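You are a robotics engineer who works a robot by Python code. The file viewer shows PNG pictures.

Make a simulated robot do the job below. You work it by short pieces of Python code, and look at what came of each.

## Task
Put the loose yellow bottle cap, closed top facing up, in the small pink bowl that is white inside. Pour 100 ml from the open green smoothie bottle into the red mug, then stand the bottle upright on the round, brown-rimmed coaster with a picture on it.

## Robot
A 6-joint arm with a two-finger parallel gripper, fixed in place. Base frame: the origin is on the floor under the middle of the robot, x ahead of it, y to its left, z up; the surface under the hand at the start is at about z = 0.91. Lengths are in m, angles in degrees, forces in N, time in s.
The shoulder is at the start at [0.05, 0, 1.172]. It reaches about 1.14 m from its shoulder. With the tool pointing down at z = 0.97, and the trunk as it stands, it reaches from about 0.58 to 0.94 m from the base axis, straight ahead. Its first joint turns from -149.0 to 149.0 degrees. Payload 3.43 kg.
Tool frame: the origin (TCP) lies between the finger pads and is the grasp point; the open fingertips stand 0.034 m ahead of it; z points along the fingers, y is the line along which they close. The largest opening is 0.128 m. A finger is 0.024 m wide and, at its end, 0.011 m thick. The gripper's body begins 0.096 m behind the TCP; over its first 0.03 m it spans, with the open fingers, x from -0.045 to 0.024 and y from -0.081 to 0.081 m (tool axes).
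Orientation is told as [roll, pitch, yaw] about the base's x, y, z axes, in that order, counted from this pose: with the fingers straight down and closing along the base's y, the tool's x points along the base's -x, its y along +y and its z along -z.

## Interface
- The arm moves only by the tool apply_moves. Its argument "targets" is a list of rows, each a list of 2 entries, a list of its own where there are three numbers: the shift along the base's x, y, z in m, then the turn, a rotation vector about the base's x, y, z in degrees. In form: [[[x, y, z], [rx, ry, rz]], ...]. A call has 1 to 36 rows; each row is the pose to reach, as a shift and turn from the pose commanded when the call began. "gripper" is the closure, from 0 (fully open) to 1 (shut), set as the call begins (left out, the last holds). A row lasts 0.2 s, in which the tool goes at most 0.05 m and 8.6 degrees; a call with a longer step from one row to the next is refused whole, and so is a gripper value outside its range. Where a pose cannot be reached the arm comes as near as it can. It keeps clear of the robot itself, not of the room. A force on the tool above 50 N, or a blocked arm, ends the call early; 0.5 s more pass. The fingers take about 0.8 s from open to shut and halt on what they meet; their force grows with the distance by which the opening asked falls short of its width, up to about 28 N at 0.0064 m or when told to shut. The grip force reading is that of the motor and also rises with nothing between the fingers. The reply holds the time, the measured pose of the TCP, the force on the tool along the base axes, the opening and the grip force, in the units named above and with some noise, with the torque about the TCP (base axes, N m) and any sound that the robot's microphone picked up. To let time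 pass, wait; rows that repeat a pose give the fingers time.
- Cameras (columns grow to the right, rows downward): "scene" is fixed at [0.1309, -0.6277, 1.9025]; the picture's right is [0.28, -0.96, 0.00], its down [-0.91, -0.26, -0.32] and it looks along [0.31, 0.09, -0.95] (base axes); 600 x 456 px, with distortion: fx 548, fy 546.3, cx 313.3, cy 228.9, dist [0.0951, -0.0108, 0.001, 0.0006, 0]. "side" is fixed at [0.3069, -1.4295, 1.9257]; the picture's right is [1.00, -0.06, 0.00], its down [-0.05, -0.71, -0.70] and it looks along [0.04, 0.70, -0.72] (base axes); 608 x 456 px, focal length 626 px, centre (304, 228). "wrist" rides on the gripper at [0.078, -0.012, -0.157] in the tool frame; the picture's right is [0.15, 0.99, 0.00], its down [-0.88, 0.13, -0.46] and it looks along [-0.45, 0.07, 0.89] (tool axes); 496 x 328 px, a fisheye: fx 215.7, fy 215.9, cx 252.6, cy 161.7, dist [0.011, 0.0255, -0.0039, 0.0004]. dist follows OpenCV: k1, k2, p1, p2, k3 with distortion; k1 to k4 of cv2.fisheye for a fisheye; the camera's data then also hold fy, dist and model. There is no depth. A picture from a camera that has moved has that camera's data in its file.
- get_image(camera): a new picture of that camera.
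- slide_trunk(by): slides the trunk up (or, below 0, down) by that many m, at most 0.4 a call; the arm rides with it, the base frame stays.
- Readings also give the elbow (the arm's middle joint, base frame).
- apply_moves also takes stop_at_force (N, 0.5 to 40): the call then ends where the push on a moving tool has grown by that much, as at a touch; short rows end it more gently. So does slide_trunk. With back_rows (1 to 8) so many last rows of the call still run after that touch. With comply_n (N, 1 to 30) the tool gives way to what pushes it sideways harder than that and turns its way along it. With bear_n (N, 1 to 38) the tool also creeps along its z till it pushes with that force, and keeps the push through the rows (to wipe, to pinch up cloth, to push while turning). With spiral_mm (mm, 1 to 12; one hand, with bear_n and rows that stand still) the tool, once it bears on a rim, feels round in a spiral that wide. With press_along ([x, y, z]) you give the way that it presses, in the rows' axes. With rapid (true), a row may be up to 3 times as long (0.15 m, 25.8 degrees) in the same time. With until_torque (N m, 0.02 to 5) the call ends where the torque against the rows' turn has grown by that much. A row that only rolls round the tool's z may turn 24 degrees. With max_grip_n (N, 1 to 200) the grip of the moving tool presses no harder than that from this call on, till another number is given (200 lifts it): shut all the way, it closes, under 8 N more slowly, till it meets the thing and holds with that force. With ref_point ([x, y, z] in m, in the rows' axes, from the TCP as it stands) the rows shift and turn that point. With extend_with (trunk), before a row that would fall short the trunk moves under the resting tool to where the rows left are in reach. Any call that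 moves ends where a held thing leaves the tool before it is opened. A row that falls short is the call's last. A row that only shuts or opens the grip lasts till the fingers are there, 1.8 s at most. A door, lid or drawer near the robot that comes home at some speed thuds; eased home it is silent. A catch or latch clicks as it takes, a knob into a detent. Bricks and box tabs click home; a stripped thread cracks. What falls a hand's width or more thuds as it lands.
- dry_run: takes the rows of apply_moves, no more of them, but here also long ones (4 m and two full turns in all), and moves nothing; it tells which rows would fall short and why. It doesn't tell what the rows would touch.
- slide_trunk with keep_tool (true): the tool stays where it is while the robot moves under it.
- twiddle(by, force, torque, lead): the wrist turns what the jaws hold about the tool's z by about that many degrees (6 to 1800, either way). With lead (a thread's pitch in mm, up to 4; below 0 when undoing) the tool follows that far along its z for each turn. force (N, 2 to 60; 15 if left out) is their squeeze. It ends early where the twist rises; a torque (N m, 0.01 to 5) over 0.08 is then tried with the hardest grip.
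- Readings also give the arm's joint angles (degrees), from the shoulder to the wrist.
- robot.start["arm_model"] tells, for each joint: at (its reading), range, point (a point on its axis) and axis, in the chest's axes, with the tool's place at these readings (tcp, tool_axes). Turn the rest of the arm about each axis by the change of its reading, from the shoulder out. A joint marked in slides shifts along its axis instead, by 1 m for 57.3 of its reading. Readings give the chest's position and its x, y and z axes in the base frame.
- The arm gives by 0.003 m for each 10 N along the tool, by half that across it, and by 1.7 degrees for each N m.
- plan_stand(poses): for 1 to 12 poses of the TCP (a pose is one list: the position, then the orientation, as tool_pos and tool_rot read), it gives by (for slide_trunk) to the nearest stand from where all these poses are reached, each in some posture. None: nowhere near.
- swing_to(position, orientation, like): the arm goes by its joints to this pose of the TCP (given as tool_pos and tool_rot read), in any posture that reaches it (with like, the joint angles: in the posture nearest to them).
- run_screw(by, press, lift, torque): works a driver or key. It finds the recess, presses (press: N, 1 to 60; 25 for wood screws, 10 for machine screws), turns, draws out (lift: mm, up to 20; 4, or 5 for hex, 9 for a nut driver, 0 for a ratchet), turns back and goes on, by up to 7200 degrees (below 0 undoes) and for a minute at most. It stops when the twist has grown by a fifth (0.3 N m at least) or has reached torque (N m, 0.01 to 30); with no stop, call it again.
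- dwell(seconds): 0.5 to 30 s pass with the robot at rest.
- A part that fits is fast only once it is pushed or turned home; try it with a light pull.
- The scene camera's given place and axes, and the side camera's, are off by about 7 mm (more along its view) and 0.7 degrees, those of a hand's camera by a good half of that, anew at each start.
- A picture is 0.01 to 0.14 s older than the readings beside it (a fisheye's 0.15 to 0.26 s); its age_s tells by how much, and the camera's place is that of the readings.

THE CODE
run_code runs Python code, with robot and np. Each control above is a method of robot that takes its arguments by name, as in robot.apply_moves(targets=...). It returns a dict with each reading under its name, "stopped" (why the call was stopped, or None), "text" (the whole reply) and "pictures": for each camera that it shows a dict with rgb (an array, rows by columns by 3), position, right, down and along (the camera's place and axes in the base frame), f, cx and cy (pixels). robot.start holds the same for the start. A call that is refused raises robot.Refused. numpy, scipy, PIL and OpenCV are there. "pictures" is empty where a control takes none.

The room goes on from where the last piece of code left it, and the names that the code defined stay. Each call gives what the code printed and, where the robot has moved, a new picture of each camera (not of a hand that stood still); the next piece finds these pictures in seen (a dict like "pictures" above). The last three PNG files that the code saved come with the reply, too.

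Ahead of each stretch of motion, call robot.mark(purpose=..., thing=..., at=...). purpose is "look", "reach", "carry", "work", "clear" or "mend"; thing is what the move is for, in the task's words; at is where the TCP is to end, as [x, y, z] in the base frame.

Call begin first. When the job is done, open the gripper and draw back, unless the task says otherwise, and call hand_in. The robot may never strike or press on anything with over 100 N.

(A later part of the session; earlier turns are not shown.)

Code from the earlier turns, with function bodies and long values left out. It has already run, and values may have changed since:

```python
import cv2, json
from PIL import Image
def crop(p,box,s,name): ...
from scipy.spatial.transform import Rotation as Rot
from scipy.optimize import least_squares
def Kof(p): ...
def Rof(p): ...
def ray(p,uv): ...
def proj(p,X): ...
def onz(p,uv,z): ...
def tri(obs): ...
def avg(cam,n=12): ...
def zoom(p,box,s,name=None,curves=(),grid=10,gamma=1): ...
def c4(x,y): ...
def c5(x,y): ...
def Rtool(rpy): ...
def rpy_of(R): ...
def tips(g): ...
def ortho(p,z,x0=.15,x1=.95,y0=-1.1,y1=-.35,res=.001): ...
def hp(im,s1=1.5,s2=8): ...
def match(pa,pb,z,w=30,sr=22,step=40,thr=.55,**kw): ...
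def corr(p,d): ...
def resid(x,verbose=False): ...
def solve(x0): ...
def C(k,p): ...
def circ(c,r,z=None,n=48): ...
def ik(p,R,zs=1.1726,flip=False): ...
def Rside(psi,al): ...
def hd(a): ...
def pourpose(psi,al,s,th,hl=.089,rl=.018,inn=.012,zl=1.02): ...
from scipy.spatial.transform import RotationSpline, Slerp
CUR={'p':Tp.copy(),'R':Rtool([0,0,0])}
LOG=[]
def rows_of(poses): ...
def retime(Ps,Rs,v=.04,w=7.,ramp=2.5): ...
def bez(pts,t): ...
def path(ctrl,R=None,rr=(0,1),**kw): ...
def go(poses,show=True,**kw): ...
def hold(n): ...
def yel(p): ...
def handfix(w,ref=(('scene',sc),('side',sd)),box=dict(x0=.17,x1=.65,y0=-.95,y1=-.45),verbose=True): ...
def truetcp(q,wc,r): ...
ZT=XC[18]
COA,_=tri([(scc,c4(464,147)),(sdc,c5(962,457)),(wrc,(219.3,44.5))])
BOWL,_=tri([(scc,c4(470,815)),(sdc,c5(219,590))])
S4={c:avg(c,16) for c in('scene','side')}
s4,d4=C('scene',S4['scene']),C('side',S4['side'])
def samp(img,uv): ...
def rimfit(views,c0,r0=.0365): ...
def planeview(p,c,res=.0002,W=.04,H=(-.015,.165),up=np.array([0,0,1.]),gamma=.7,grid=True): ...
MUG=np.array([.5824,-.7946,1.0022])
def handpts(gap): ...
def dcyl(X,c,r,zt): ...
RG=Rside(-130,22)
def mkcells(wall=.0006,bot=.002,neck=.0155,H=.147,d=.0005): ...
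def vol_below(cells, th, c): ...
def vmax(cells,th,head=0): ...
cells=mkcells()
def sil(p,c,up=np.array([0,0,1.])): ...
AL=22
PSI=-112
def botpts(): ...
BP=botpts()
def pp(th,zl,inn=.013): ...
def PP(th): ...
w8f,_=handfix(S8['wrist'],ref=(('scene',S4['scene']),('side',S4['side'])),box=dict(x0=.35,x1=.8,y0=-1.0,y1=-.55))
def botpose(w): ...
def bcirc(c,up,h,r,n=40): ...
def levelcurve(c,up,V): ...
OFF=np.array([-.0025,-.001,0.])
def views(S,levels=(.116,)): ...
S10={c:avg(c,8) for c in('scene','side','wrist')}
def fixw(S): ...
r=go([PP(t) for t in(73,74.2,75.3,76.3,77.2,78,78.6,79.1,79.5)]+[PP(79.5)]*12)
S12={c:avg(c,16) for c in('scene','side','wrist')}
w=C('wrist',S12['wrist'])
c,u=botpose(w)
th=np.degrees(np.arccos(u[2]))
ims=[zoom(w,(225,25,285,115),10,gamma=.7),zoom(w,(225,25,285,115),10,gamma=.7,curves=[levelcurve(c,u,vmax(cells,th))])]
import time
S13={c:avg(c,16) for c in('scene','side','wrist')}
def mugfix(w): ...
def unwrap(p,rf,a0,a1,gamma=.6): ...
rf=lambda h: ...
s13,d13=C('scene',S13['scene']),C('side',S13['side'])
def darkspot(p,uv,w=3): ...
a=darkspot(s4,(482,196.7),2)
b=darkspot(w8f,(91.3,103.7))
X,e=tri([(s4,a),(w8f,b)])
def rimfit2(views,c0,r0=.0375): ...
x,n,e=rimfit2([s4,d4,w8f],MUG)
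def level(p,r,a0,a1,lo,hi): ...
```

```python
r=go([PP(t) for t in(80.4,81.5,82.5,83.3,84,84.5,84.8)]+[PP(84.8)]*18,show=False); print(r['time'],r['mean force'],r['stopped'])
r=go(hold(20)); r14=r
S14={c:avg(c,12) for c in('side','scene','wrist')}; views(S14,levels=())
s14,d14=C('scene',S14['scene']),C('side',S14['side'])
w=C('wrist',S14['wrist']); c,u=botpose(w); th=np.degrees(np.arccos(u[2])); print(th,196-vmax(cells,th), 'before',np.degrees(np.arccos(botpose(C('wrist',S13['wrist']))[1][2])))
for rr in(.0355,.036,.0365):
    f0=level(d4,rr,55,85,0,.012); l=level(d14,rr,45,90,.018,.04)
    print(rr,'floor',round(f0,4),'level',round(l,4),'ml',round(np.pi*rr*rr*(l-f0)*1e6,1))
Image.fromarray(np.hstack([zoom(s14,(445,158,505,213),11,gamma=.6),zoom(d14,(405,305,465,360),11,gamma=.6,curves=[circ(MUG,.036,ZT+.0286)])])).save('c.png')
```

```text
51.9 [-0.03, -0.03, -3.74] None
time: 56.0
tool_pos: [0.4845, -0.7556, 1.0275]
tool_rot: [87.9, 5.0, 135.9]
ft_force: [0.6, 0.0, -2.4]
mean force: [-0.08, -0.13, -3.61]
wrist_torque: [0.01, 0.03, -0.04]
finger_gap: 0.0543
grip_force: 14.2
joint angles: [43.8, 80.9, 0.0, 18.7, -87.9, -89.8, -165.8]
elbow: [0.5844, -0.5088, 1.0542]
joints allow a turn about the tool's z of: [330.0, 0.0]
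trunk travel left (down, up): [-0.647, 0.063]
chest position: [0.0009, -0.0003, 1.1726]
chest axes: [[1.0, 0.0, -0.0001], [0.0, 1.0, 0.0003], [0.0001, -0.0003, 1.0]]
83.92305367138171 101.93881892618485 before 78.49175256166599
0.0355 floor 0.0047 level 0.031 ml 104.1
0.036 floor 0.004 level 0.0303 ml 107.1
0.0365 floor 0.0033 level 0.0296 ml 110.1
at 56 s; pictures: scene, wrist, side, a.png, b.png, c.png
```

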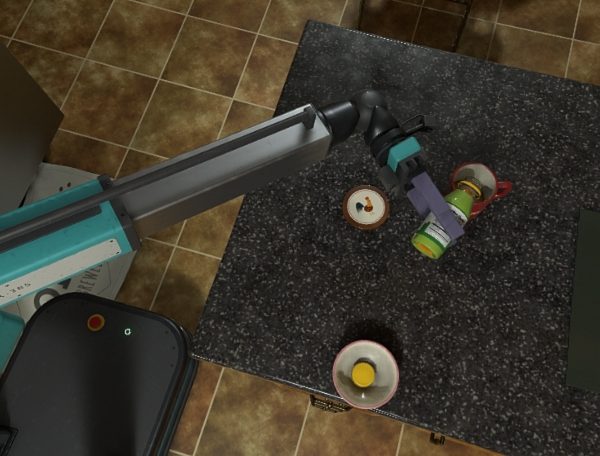

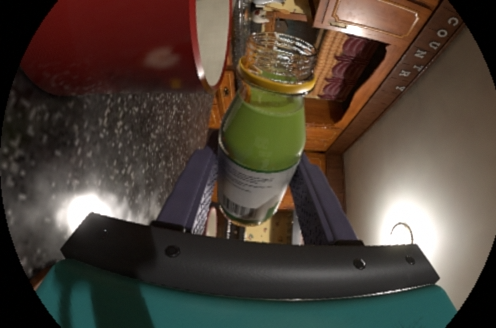

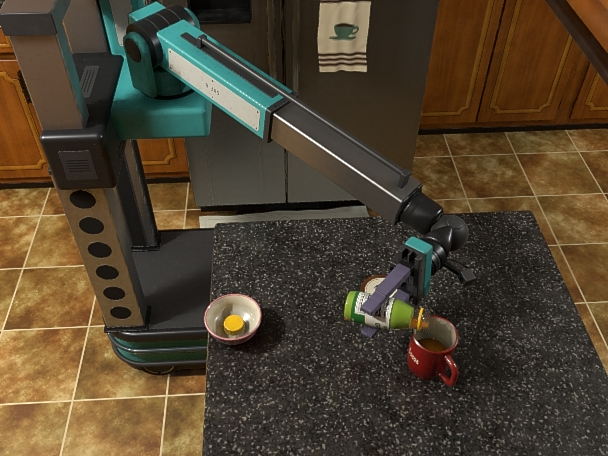

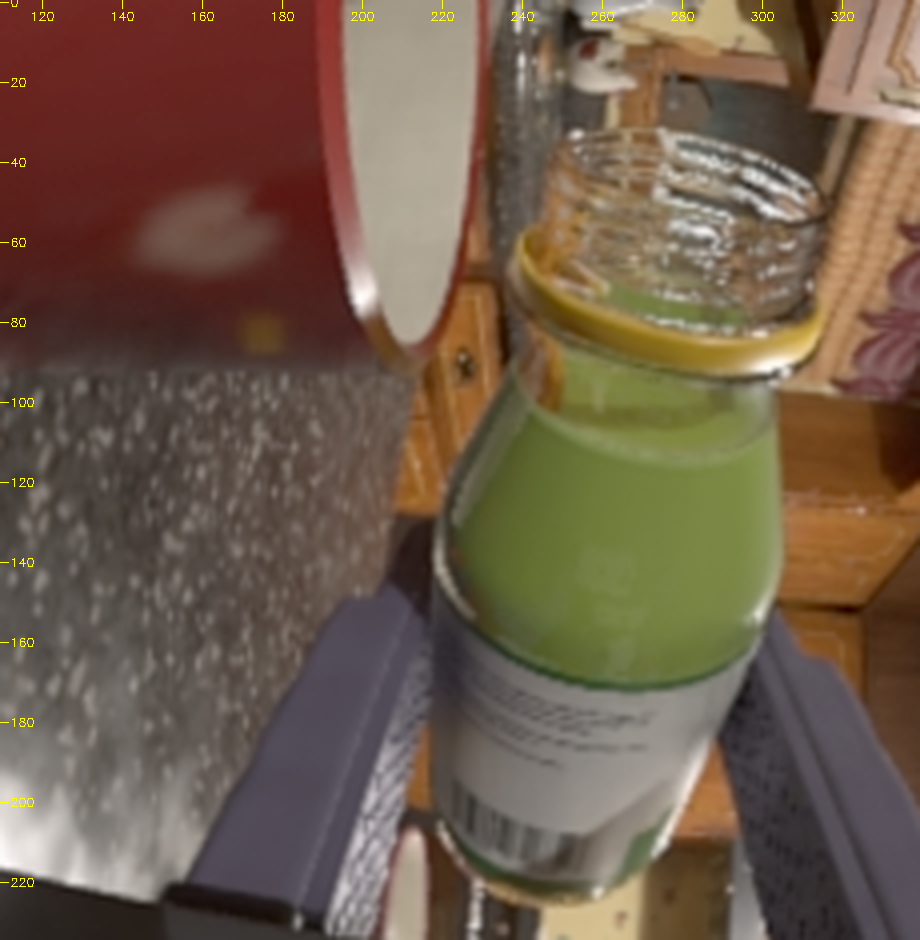

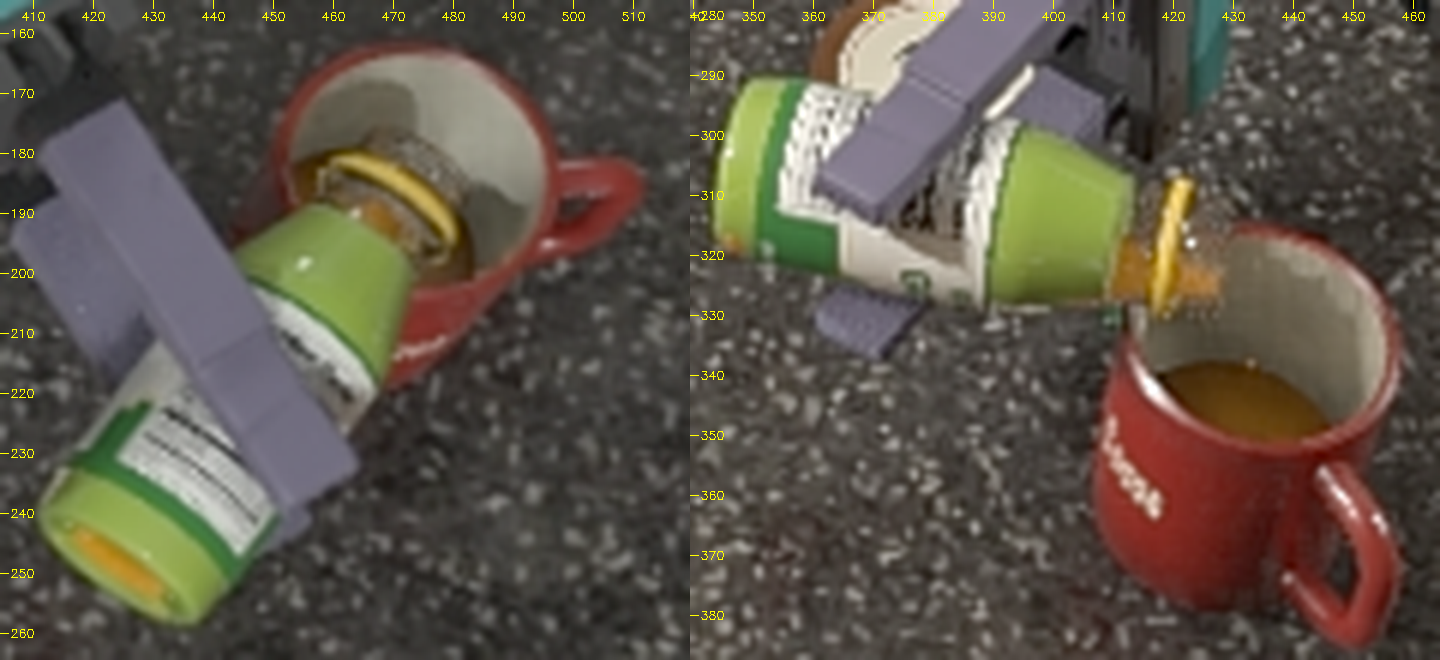

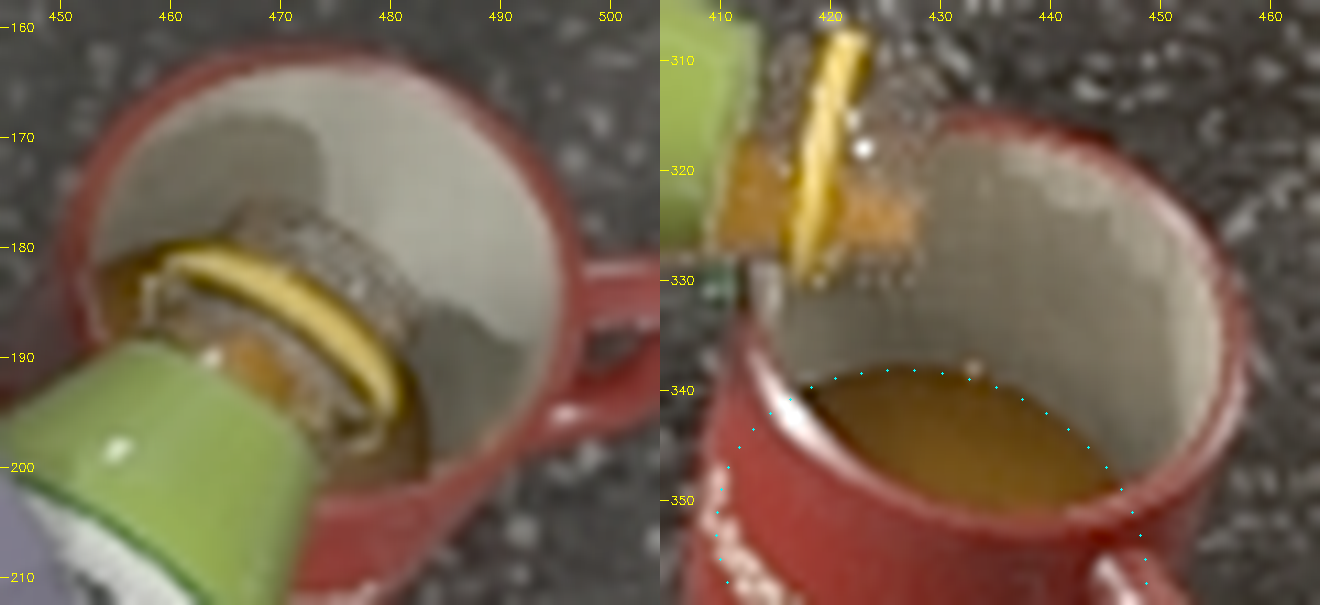

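```python
RF=Rside(PSI,AL); F=np.r_[COA[:2]-[.002,.0015],.9644+COA[2]-ZT]
seg1=[PP(t) for t in np.linspace(84.8,66,40)]
t=np.linspace(0,1,200)[1:]; p1,R1=seg1[-1]
Ps=bez([p1,p1+[-.002,.005,-.002],p1+[.0,.05,.015],F+[0,-.003,.06],F+[0,0,.04],F+[0,0,.009]],t)
Rs=Slerp([0,1],Rot.from_matrix([R1,RF]))(np.clip(t/.72,0,1))
ps=retime(np.vstack([[p for p,_ in seg1],Ps]),Rot.concatenate([Rot.from_matrix([R for _,R in seg1]),Rs]),v=.02,w=6.5,ramp=2.5)
for p,R in ps:
    B=BP@R.T+p-OFF; X=handpts(.057)@R.T+p-OFF
    print(np.round(p,3),round(np.degrees(np.arccos(min(1,(R@RG.T)[2,2]))),1),'b-mug',round(dcyl(B,MUG,.0425,MUG[2]),3),'b-table',round(B[:,2].min()-ZT,3),'h-mug',round(dcyl(X,MUG,.0425,MUG[2]),3),'h-table',round(X[:,2].min()-ZT,3))
d=robot.dry_run(targets=rows_of(ps)); print(d['text'])
ok=min(dcyl(BP@R.T+p-OFF,MUG,.0425,MUG[2]) for p,R in ps)>.009 and 'every row' in d['text']
if ok:
    robot.mark(purpose='carry',thing='green smoothie bottle',at=F.tolist())
    r=go(ps); r15=r
    S15={c:avg(c,10) for c in('side','scene','wrist')}
    w15f,w15c=fixw(S15); c,u=botpose(w15f); print('bottle base',c,'axis',u,'minus coaster',c-COA)
    Image.fromarray(np.hstack([zoom(C('scene',S15['scene']),(325,150,515,240),4,gamma=.7,curves=[circ(COA,.045)]),zoom(C('side',S15['side']),(345,230,435,320),4,gamma=.7,curves=[circ(COA,.045)])])).save('a.png')
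```

```text
[ 0.482 -0.756  1.027] 83.6 b-mug 0.011 b-table 0.084 h-mug 0.038 h-table 0.032
[ 0.482 -0.756  1.022] 79.8 b-mug 0.011 b-table 0.077 h-mug 0.036 h-table 0.029
[ 0.482 -0.756  1.017] 73.6 b-mug 0.011 b-table 0.067 h-mug 0.032 h-table 0.024
[ 0.484 -0.757  1.012] 67.4 b-mug 0.011 b-table 0.059 h-mug 0.027 h-table 0.021
[ 0.484 -0.755  1.011] 61.2 b-mug 0.014 b-table 0.054 h-mug 0.025 h-table 0.024
[ 0.484 -0.748  1.013] 55.0 b-mug 0.021 b-table 0.052 h-mug 0.026 h-table 0.029
[ 0.485 -0.739  1.014] 48.7 b-mug 0.028 b-table 0.051 h-mug 0.028 h-table 0.035
[ 0.488 -0.727  1.017] 42.5 b-mug 0.037 b-table 0.051 h-mug 0.031 h-table 0.043
[ 0.491 -0.713  1.019] 36.3 b-mug 0.046 b-table 0.052 h-mug 0.036 h-table 0.052
[ 0.495 -0.699  1.02 ] 30.1 b-mug 0.057 b-table 0.052 h-mug 0.042 h-table 0.06
[ 0.499 -0.684  1.021] 23.9 b-mug 0.068 b-table 0.052 h-mug 0.047 h-table 0.069
[ 0.504 -0.669  1.021] 17.6 b-mug 0.078 b-table 0.052 h-mug 0.054 h-table 0.077
[ 0.508 -0.656  1.02 ] 11.4 b-mug 0.087 b-table 0.052 h-mug 0.062 h-table 0.08
[ 0.512 -0.645  1.017] 5.2 b-mug 0.095 b-table 0.05 h-mug 0.07 h-table 0.081
[ 0.516 -0.634  1.011] 0.0 b-mug 0.102 b-table 0.047 h-mug 0.078 h-table 0.079
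[ 0.52  -0.625  0.996] 0.0 b-mug 0.11 b-table 0.031 h-mug 0.086 h-table 0.064
[ 0.52  -0.624  0.984] 0.0 b-mug 0.111 b-table 0.02 h-mug 0.087 h-table 0.052
[ 0.52  -0.623  0.981] 0.0 b-mug 0.111 b-table 0.016 h-mug 0.087 h-table 0.048
every row is in reach
time: 60.1
tool_pos: [0.5218, -0.623, 0.9813]
tool_rot: [0.3, 68.2, 68.2]
ft_force: [0.2, -0.4, -4.3]
wrist_torque: [0.0, -0.03, -0.05]
finger_gap: 0.0543
grip_force: 14.5
joint angles: [36.4, 81.9, 0.0, 10.3, -69.5, -73.7, -87.7]
elbow: [0.5259, -0.3531, 1.0867]
joints allow a turn about the tool's z of: [260.0, -80.0]
trunk travel left (down, up): [-0.647, 0.063]
chest position: [0.0008, -0.0002, 1.1726]
chest axes: [[1.0, 0.0, -0.0001], [0.0, 1.0, 0.0002], [0.0001, -0.0002, 1.0]]
219 rms px [0.0970288  0.06777429] cam shift mm [ 1.6 -0.4 -1.9] rot deg [-0.09  0.19 -0.15]
bottle base [ 0.52211036 -0.62214765  0.92469407] axis [-0.00413541  0.00814677  0.99993807] minus coaster [-0.000106   -0.00016209  0.00910174]
at 60 s; pictures: scene, wrist, side, a.png
```

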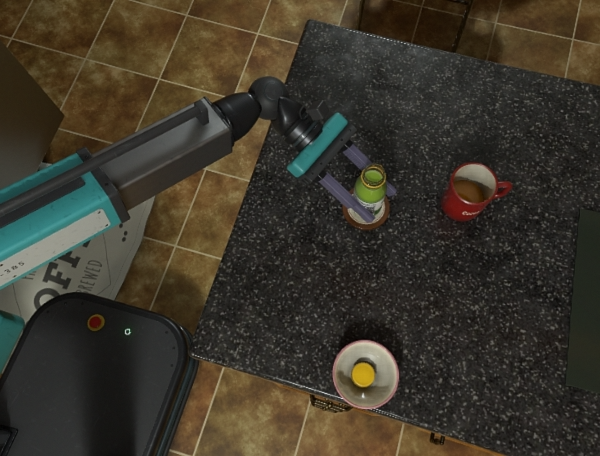

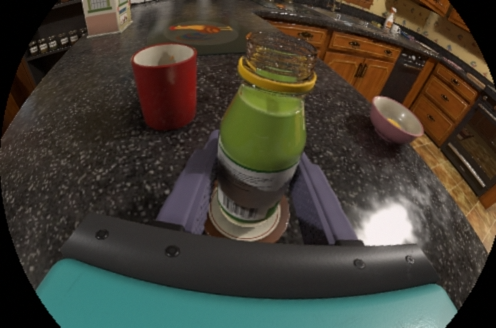

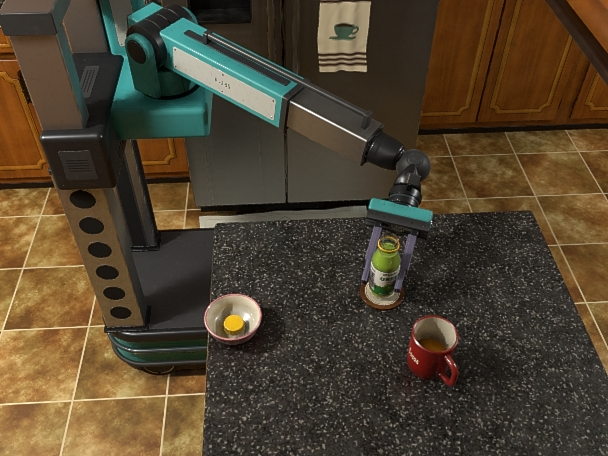

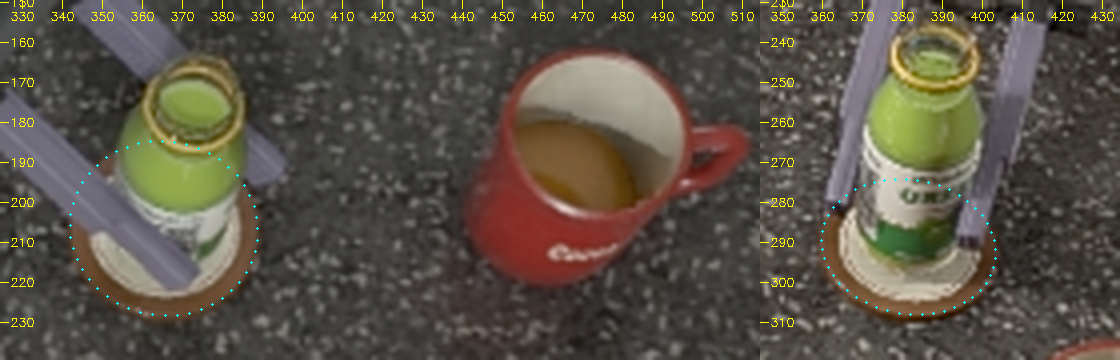

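```python
s15,d15=C('scene',S15['scene']),C('side',S15['side'])
for rr in(.0345,.0355,.036,.0365):
    f0=level(d4,rr,55,85,0,.012); l=level(d15,rr,45,90,.018,.04); l2=level(s15,rr,-70,25,.018,.04)
    print(rr,round(f0,4),round(l,4),round(l2,4),'ml',round(np.pi*rr*rr*(l-f0)*1e6,1),round(np.pi*rr*rr*(l2-f0)*1e6,1))
p0=CUR['p'].copy()
r=go([(p0-[0,0,z],RF) for z in(.0035,.0065,.0085,.0098,.0106,.0106,.0106,.0106)],stop_at_force=5)
```

```text
0.0345 0.0061 0.0343 0.04 ml 105.4 126.8
0.0355 0.0047 0.0329 0.0392 ml 111.6 136.6
0.036 0.004 0.0322 0.0384 ml 114.8 140.1
0.0365 0.0033 0.0315 0.0389 ml 118.0 149.0
STOPPED stopped in row 7: the force on the tool changed by as much as was asked; the commanded pose now lies on the row's line, as far along as the tool got
time: 61.9
tool_pos: [0.5214, -0.6233, 0.9728]
tool_rot: [0.2, 68.2, 68.2]
ft_force: [0.5, 1.1, -2.0]
mean force: [1.71, -0.22, 1.46]
wrist_torque: [0.07, -0.01, 0.02]
finger_gap: 0.0543
grip_force: 13.9
joint angles: [36.5, 81.2, 0.0, 10.4, -69.6, -73.5, -87.1]
elbow: [0.5279, -0.3533, 1.0766]
joints allow a turn about the tool's z of: [260.0, -80.0]
trunk travel left (down, up): [-0.647, 0.063]
chest position: [0.0008, -0.0001, 1.1725]
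chest axes: [[1.0, 0.0, 0.0], [0.0, 1.0, 0.0001], [0.0, -0.0001, 1.0]]
stopped in row 7: the force on the tool changed by as much as was asked; the commanded pose now lies on the row's line, as far along as the tool got
at 62 s; pictures: scene, wrist, side
```

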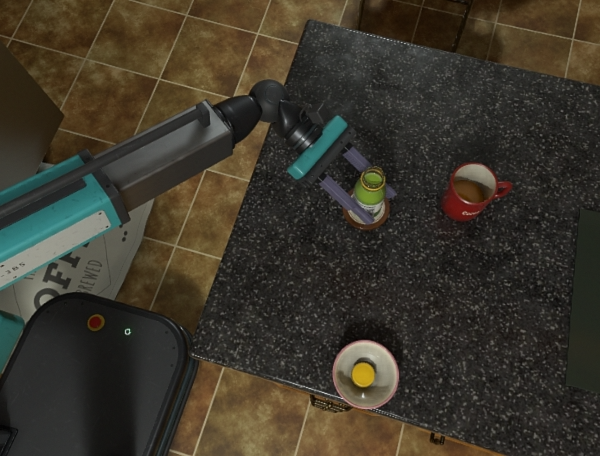

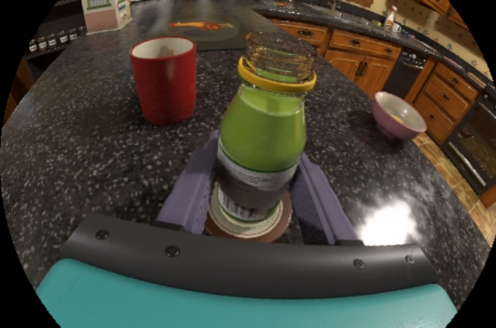

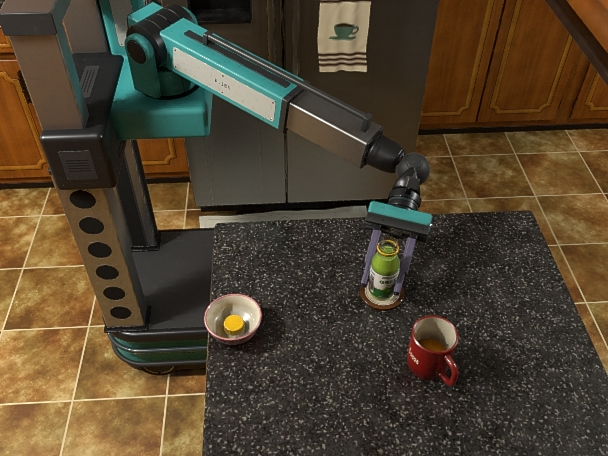

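```python
S16={c:avg(c,20) for c in('side','scene')}; s16,d16=C('scene',S16['scene']),C('side',S16['side'])
rf=lambda h:.036+0*h
Image.fromarray(np.vstack([np.hstack([unwrap(p,rf,6,126)[0] for p in(d14,d15,d16)]),np.hstack([unwrap(p,rf,-100,60)[0] for p in(s14,s15,s16)])])).save('a.png')
Image.fromarray(np.hstack([zoom(s16,(445,158,505,213),11,gamma=.6,curves=[circ(MUG,.036,ZT+.0286)]),zoom(d16,(405,305,465,360),11,gamma=.6,curves=[circ(MUG,.036,ZT+.0286)])])).save('c.png')
for nm,p,a0,a1 in(('d14',d14,45,90),('d15',d15,45,90),('d16',d16,45,90),('s16',s16,-75,-50),('s16',s16,0,30)):
    _,f,hs=unwrap(p,rf,a0,a1); v=f.mean(1)
    print(nm,[(int(round(h*1000)),int(v[i].mean())) for i,h in enumerate(hs) if i%10==0 and .022<h<.04])
```

```text
d14 [(40, 43), (39, 42), (38, 42), (37, 41), (36, 40), (35, 40), (34, 42), (33, 42), (32, 41), (31, 36), (30, 29), (29, 23), (28, 21), (27, 20), (26, 21), (25, 22), (24, 23), (23, 24)]
d15 [(40, 42), (39, 41), (38, 40), (37, 39), (36, 37), (35, 37), (34, 36), (33, 35), (32, 34), (31, 33), (30, 32), (29, 32), (28, 32), (27, 32), (26, 32), (25, 32), (24, 33), (23, 34)]
d16 [(40, 41), (39, 40), (38, 39), (37, 38), (36, 38), (35, 37), (34, 36), (33, 35), (32, 34), (31, 32), (30, 32), (29, 32), (28, 32), (27, 32), (26, 32), (25, 32), (24, 33), (23, 34)]
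s16 [(40, 32), (39, 31), (38, 30), (37, 30), (36, 29), (35, 28), (34, 28), (33, 27), (32, 26), (31, 25), (30, 23), (29, 22), (28, 22), (27, 21), (26, 22), (25, 22), (24, 23), (23, 24)]
s16 [(40, 73), (39, 69), (38, 65), (37, 60), (36, 56), (35, 54), (34, 53), (33, 52), (32, 50), (31, 47), (30, 43), (29, 39), (28, 36), (27, 33), (26, 32), (25, 32), (24, 33), (23, 34)]
at 62 s; pictures: a.png, c.png
```

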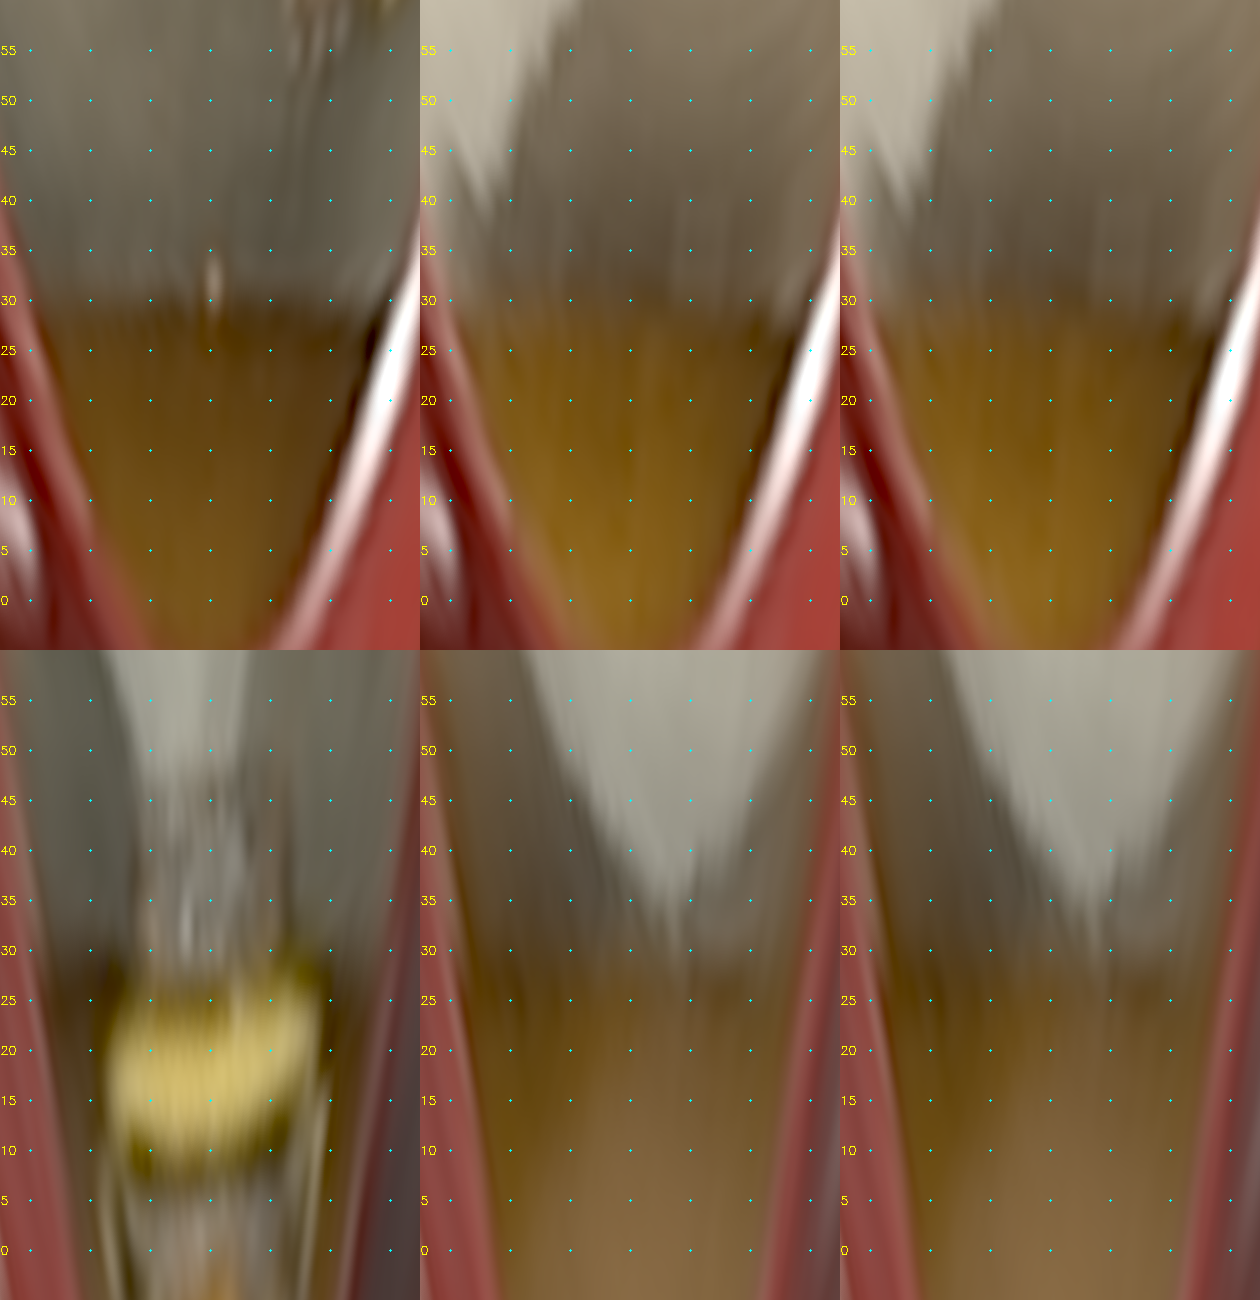

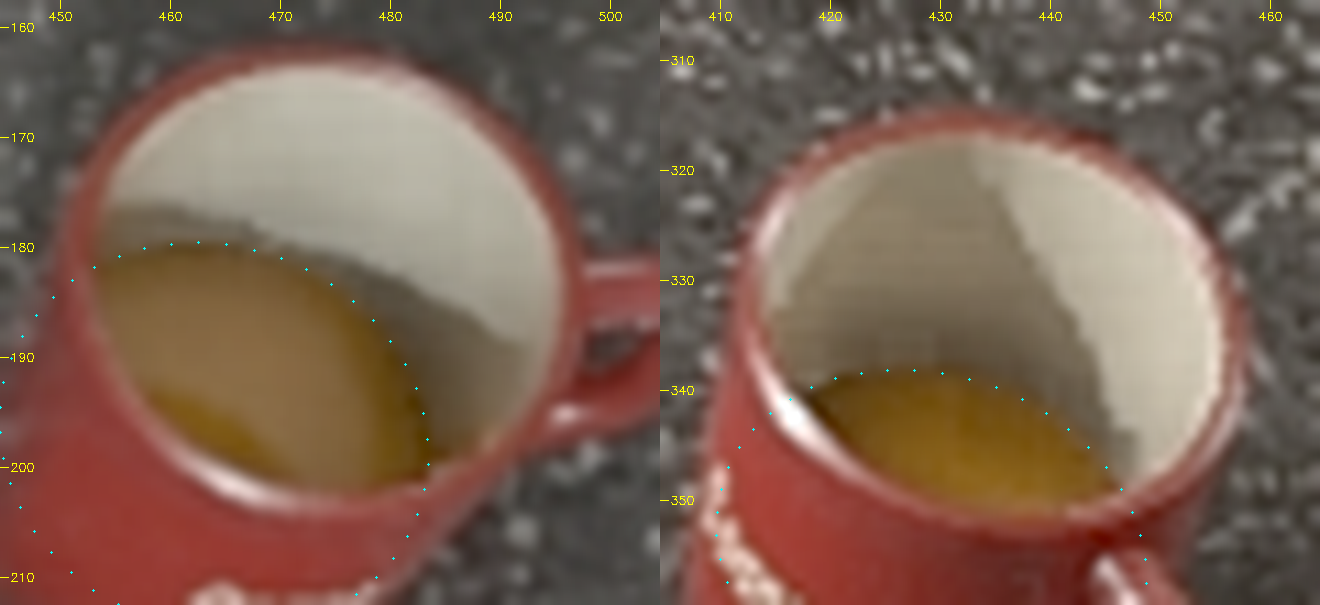

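```python
E=CUR['p']-hd(PSI)*.12+[0,0,.10]
robot.mark(purpose='clear',thing='green smoothie bottle',at=E.tolist())
r=go(hold(1),gripper=.1,show=False); print(r['time'],r['finger_gap'],r['stopped'])
ps=path([CUR['p']-CUR['R'][:,2]*.09,E],v=.035)
d=robot.dry_run(targets=rows_of(ps)); print(d['text'])
if r['finger_gap']>.085 and 'every row' in d['text']:
    r=go(ps,gripper=0)
S17={c:avg(c,12) for c in('side','scene')}; s17,d17=C('scene',S17['scene']),C('side',S17['side'])
cu=[circ(COA,.045),circ(COA,.021,COA[2]+.133),circ(BOWL,.055),circ(MUG,.0415)]
zoom(s17,(260,140,530,420),4,'a.png',gamma=.7,curves=cu,grid=50)
zoom(d17,(195,215,475,405),4,'b.png',gamma=.7,curves=cu,grid=50)
print([l for q in LOG for l in q['text'].split('\n') if 'sound' in l.lower() or 'heard' in l.lower()])
```

```text
63.1 0.115 None
every row is in reach
time: 64.8
tool_pos: [0.567, -0.5119, 1.0711]
tool_rot: [0.2, 68.0, 68.1]
ft_force: [0.8, 0.2, 1.2]
wrist_torque: [0.03, -0.02, 0.0]
finger_gap: 0.1278
grip_force: 0.0
joint angles: [26.6, 89.3, 0.0, 8.8, -67.9, -85.6, -91.1]
elbow: [0.5633, -0.2553, 1.1636]
joints allow a turn about the tool's z of: [260.0, -80.0]
trunk travel left (down, up): [-0.647, 0.063]
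chest position: [0.0008, -0.0, 1.1726]
chest axes: [[1.0, 0.0, 0.0], [0.0, 1.0, 0.0], [0.0, 0.0, 1.0]]
[]
at 65 s; pictures: scene, wrist, side, a.png, b.png
```

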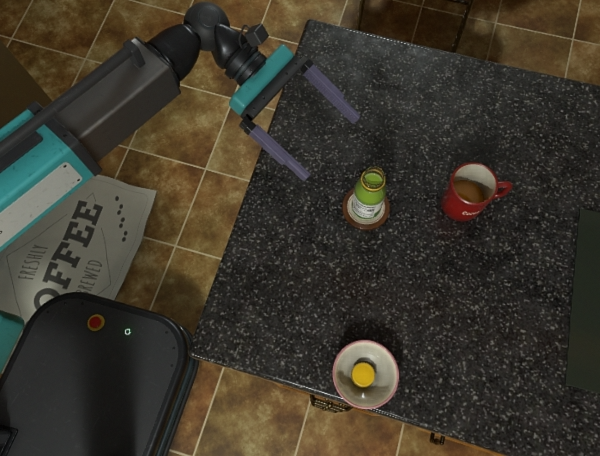

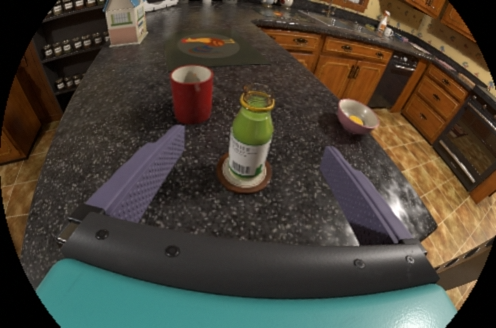

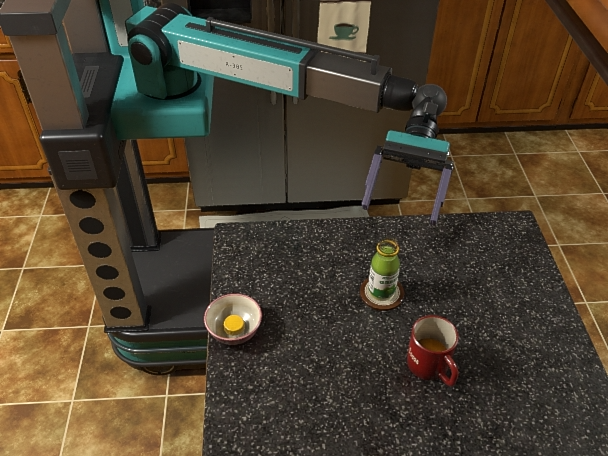

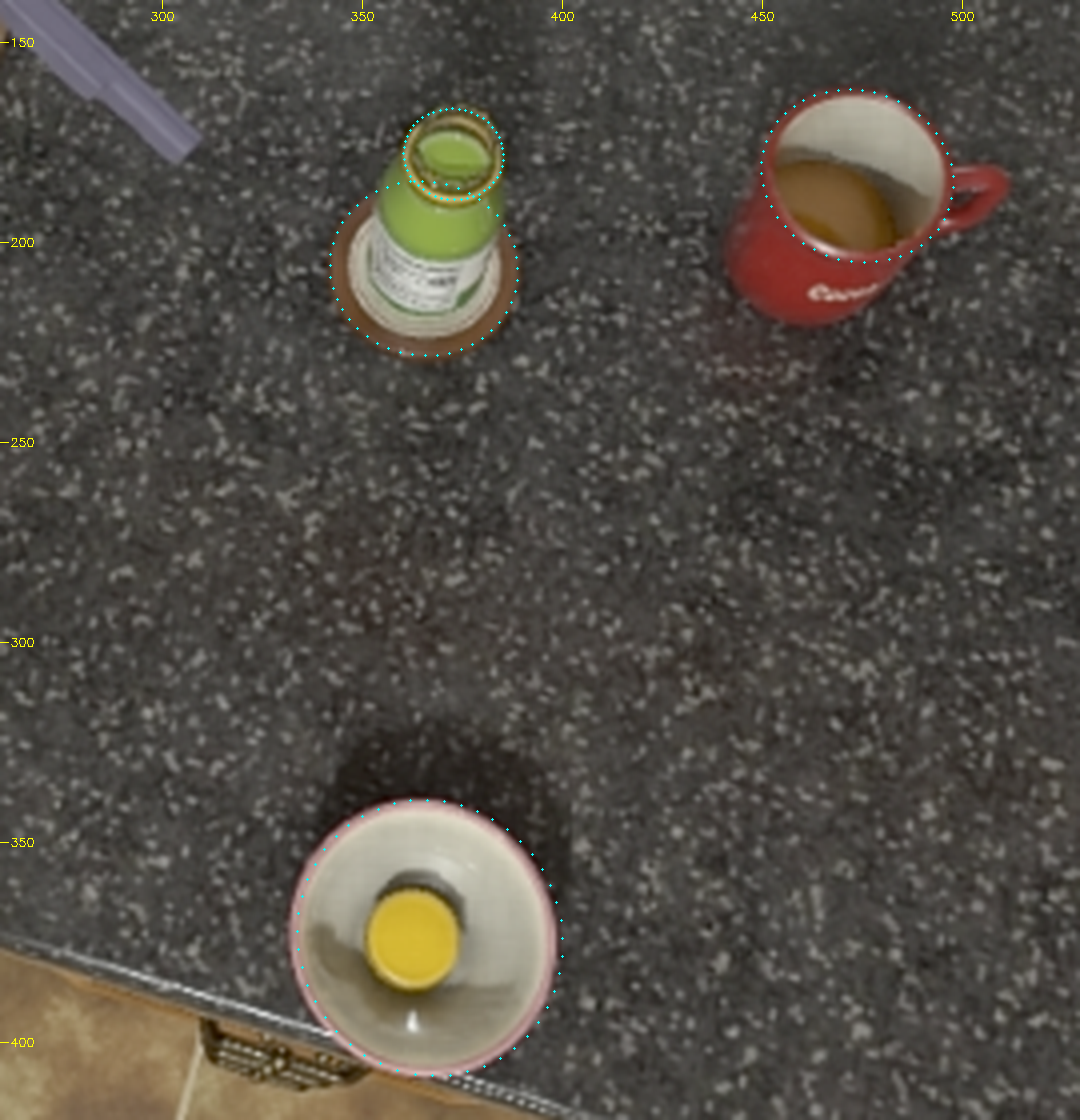

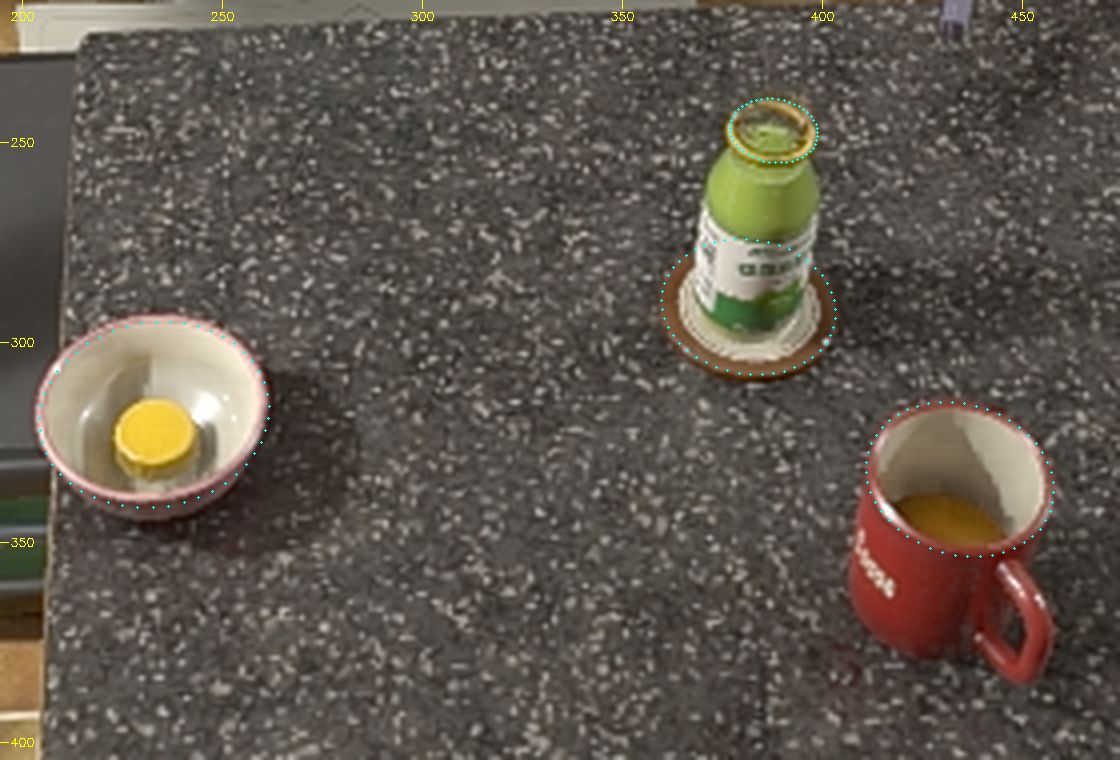

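Request:
hand_in()

```text
Handed in.
```

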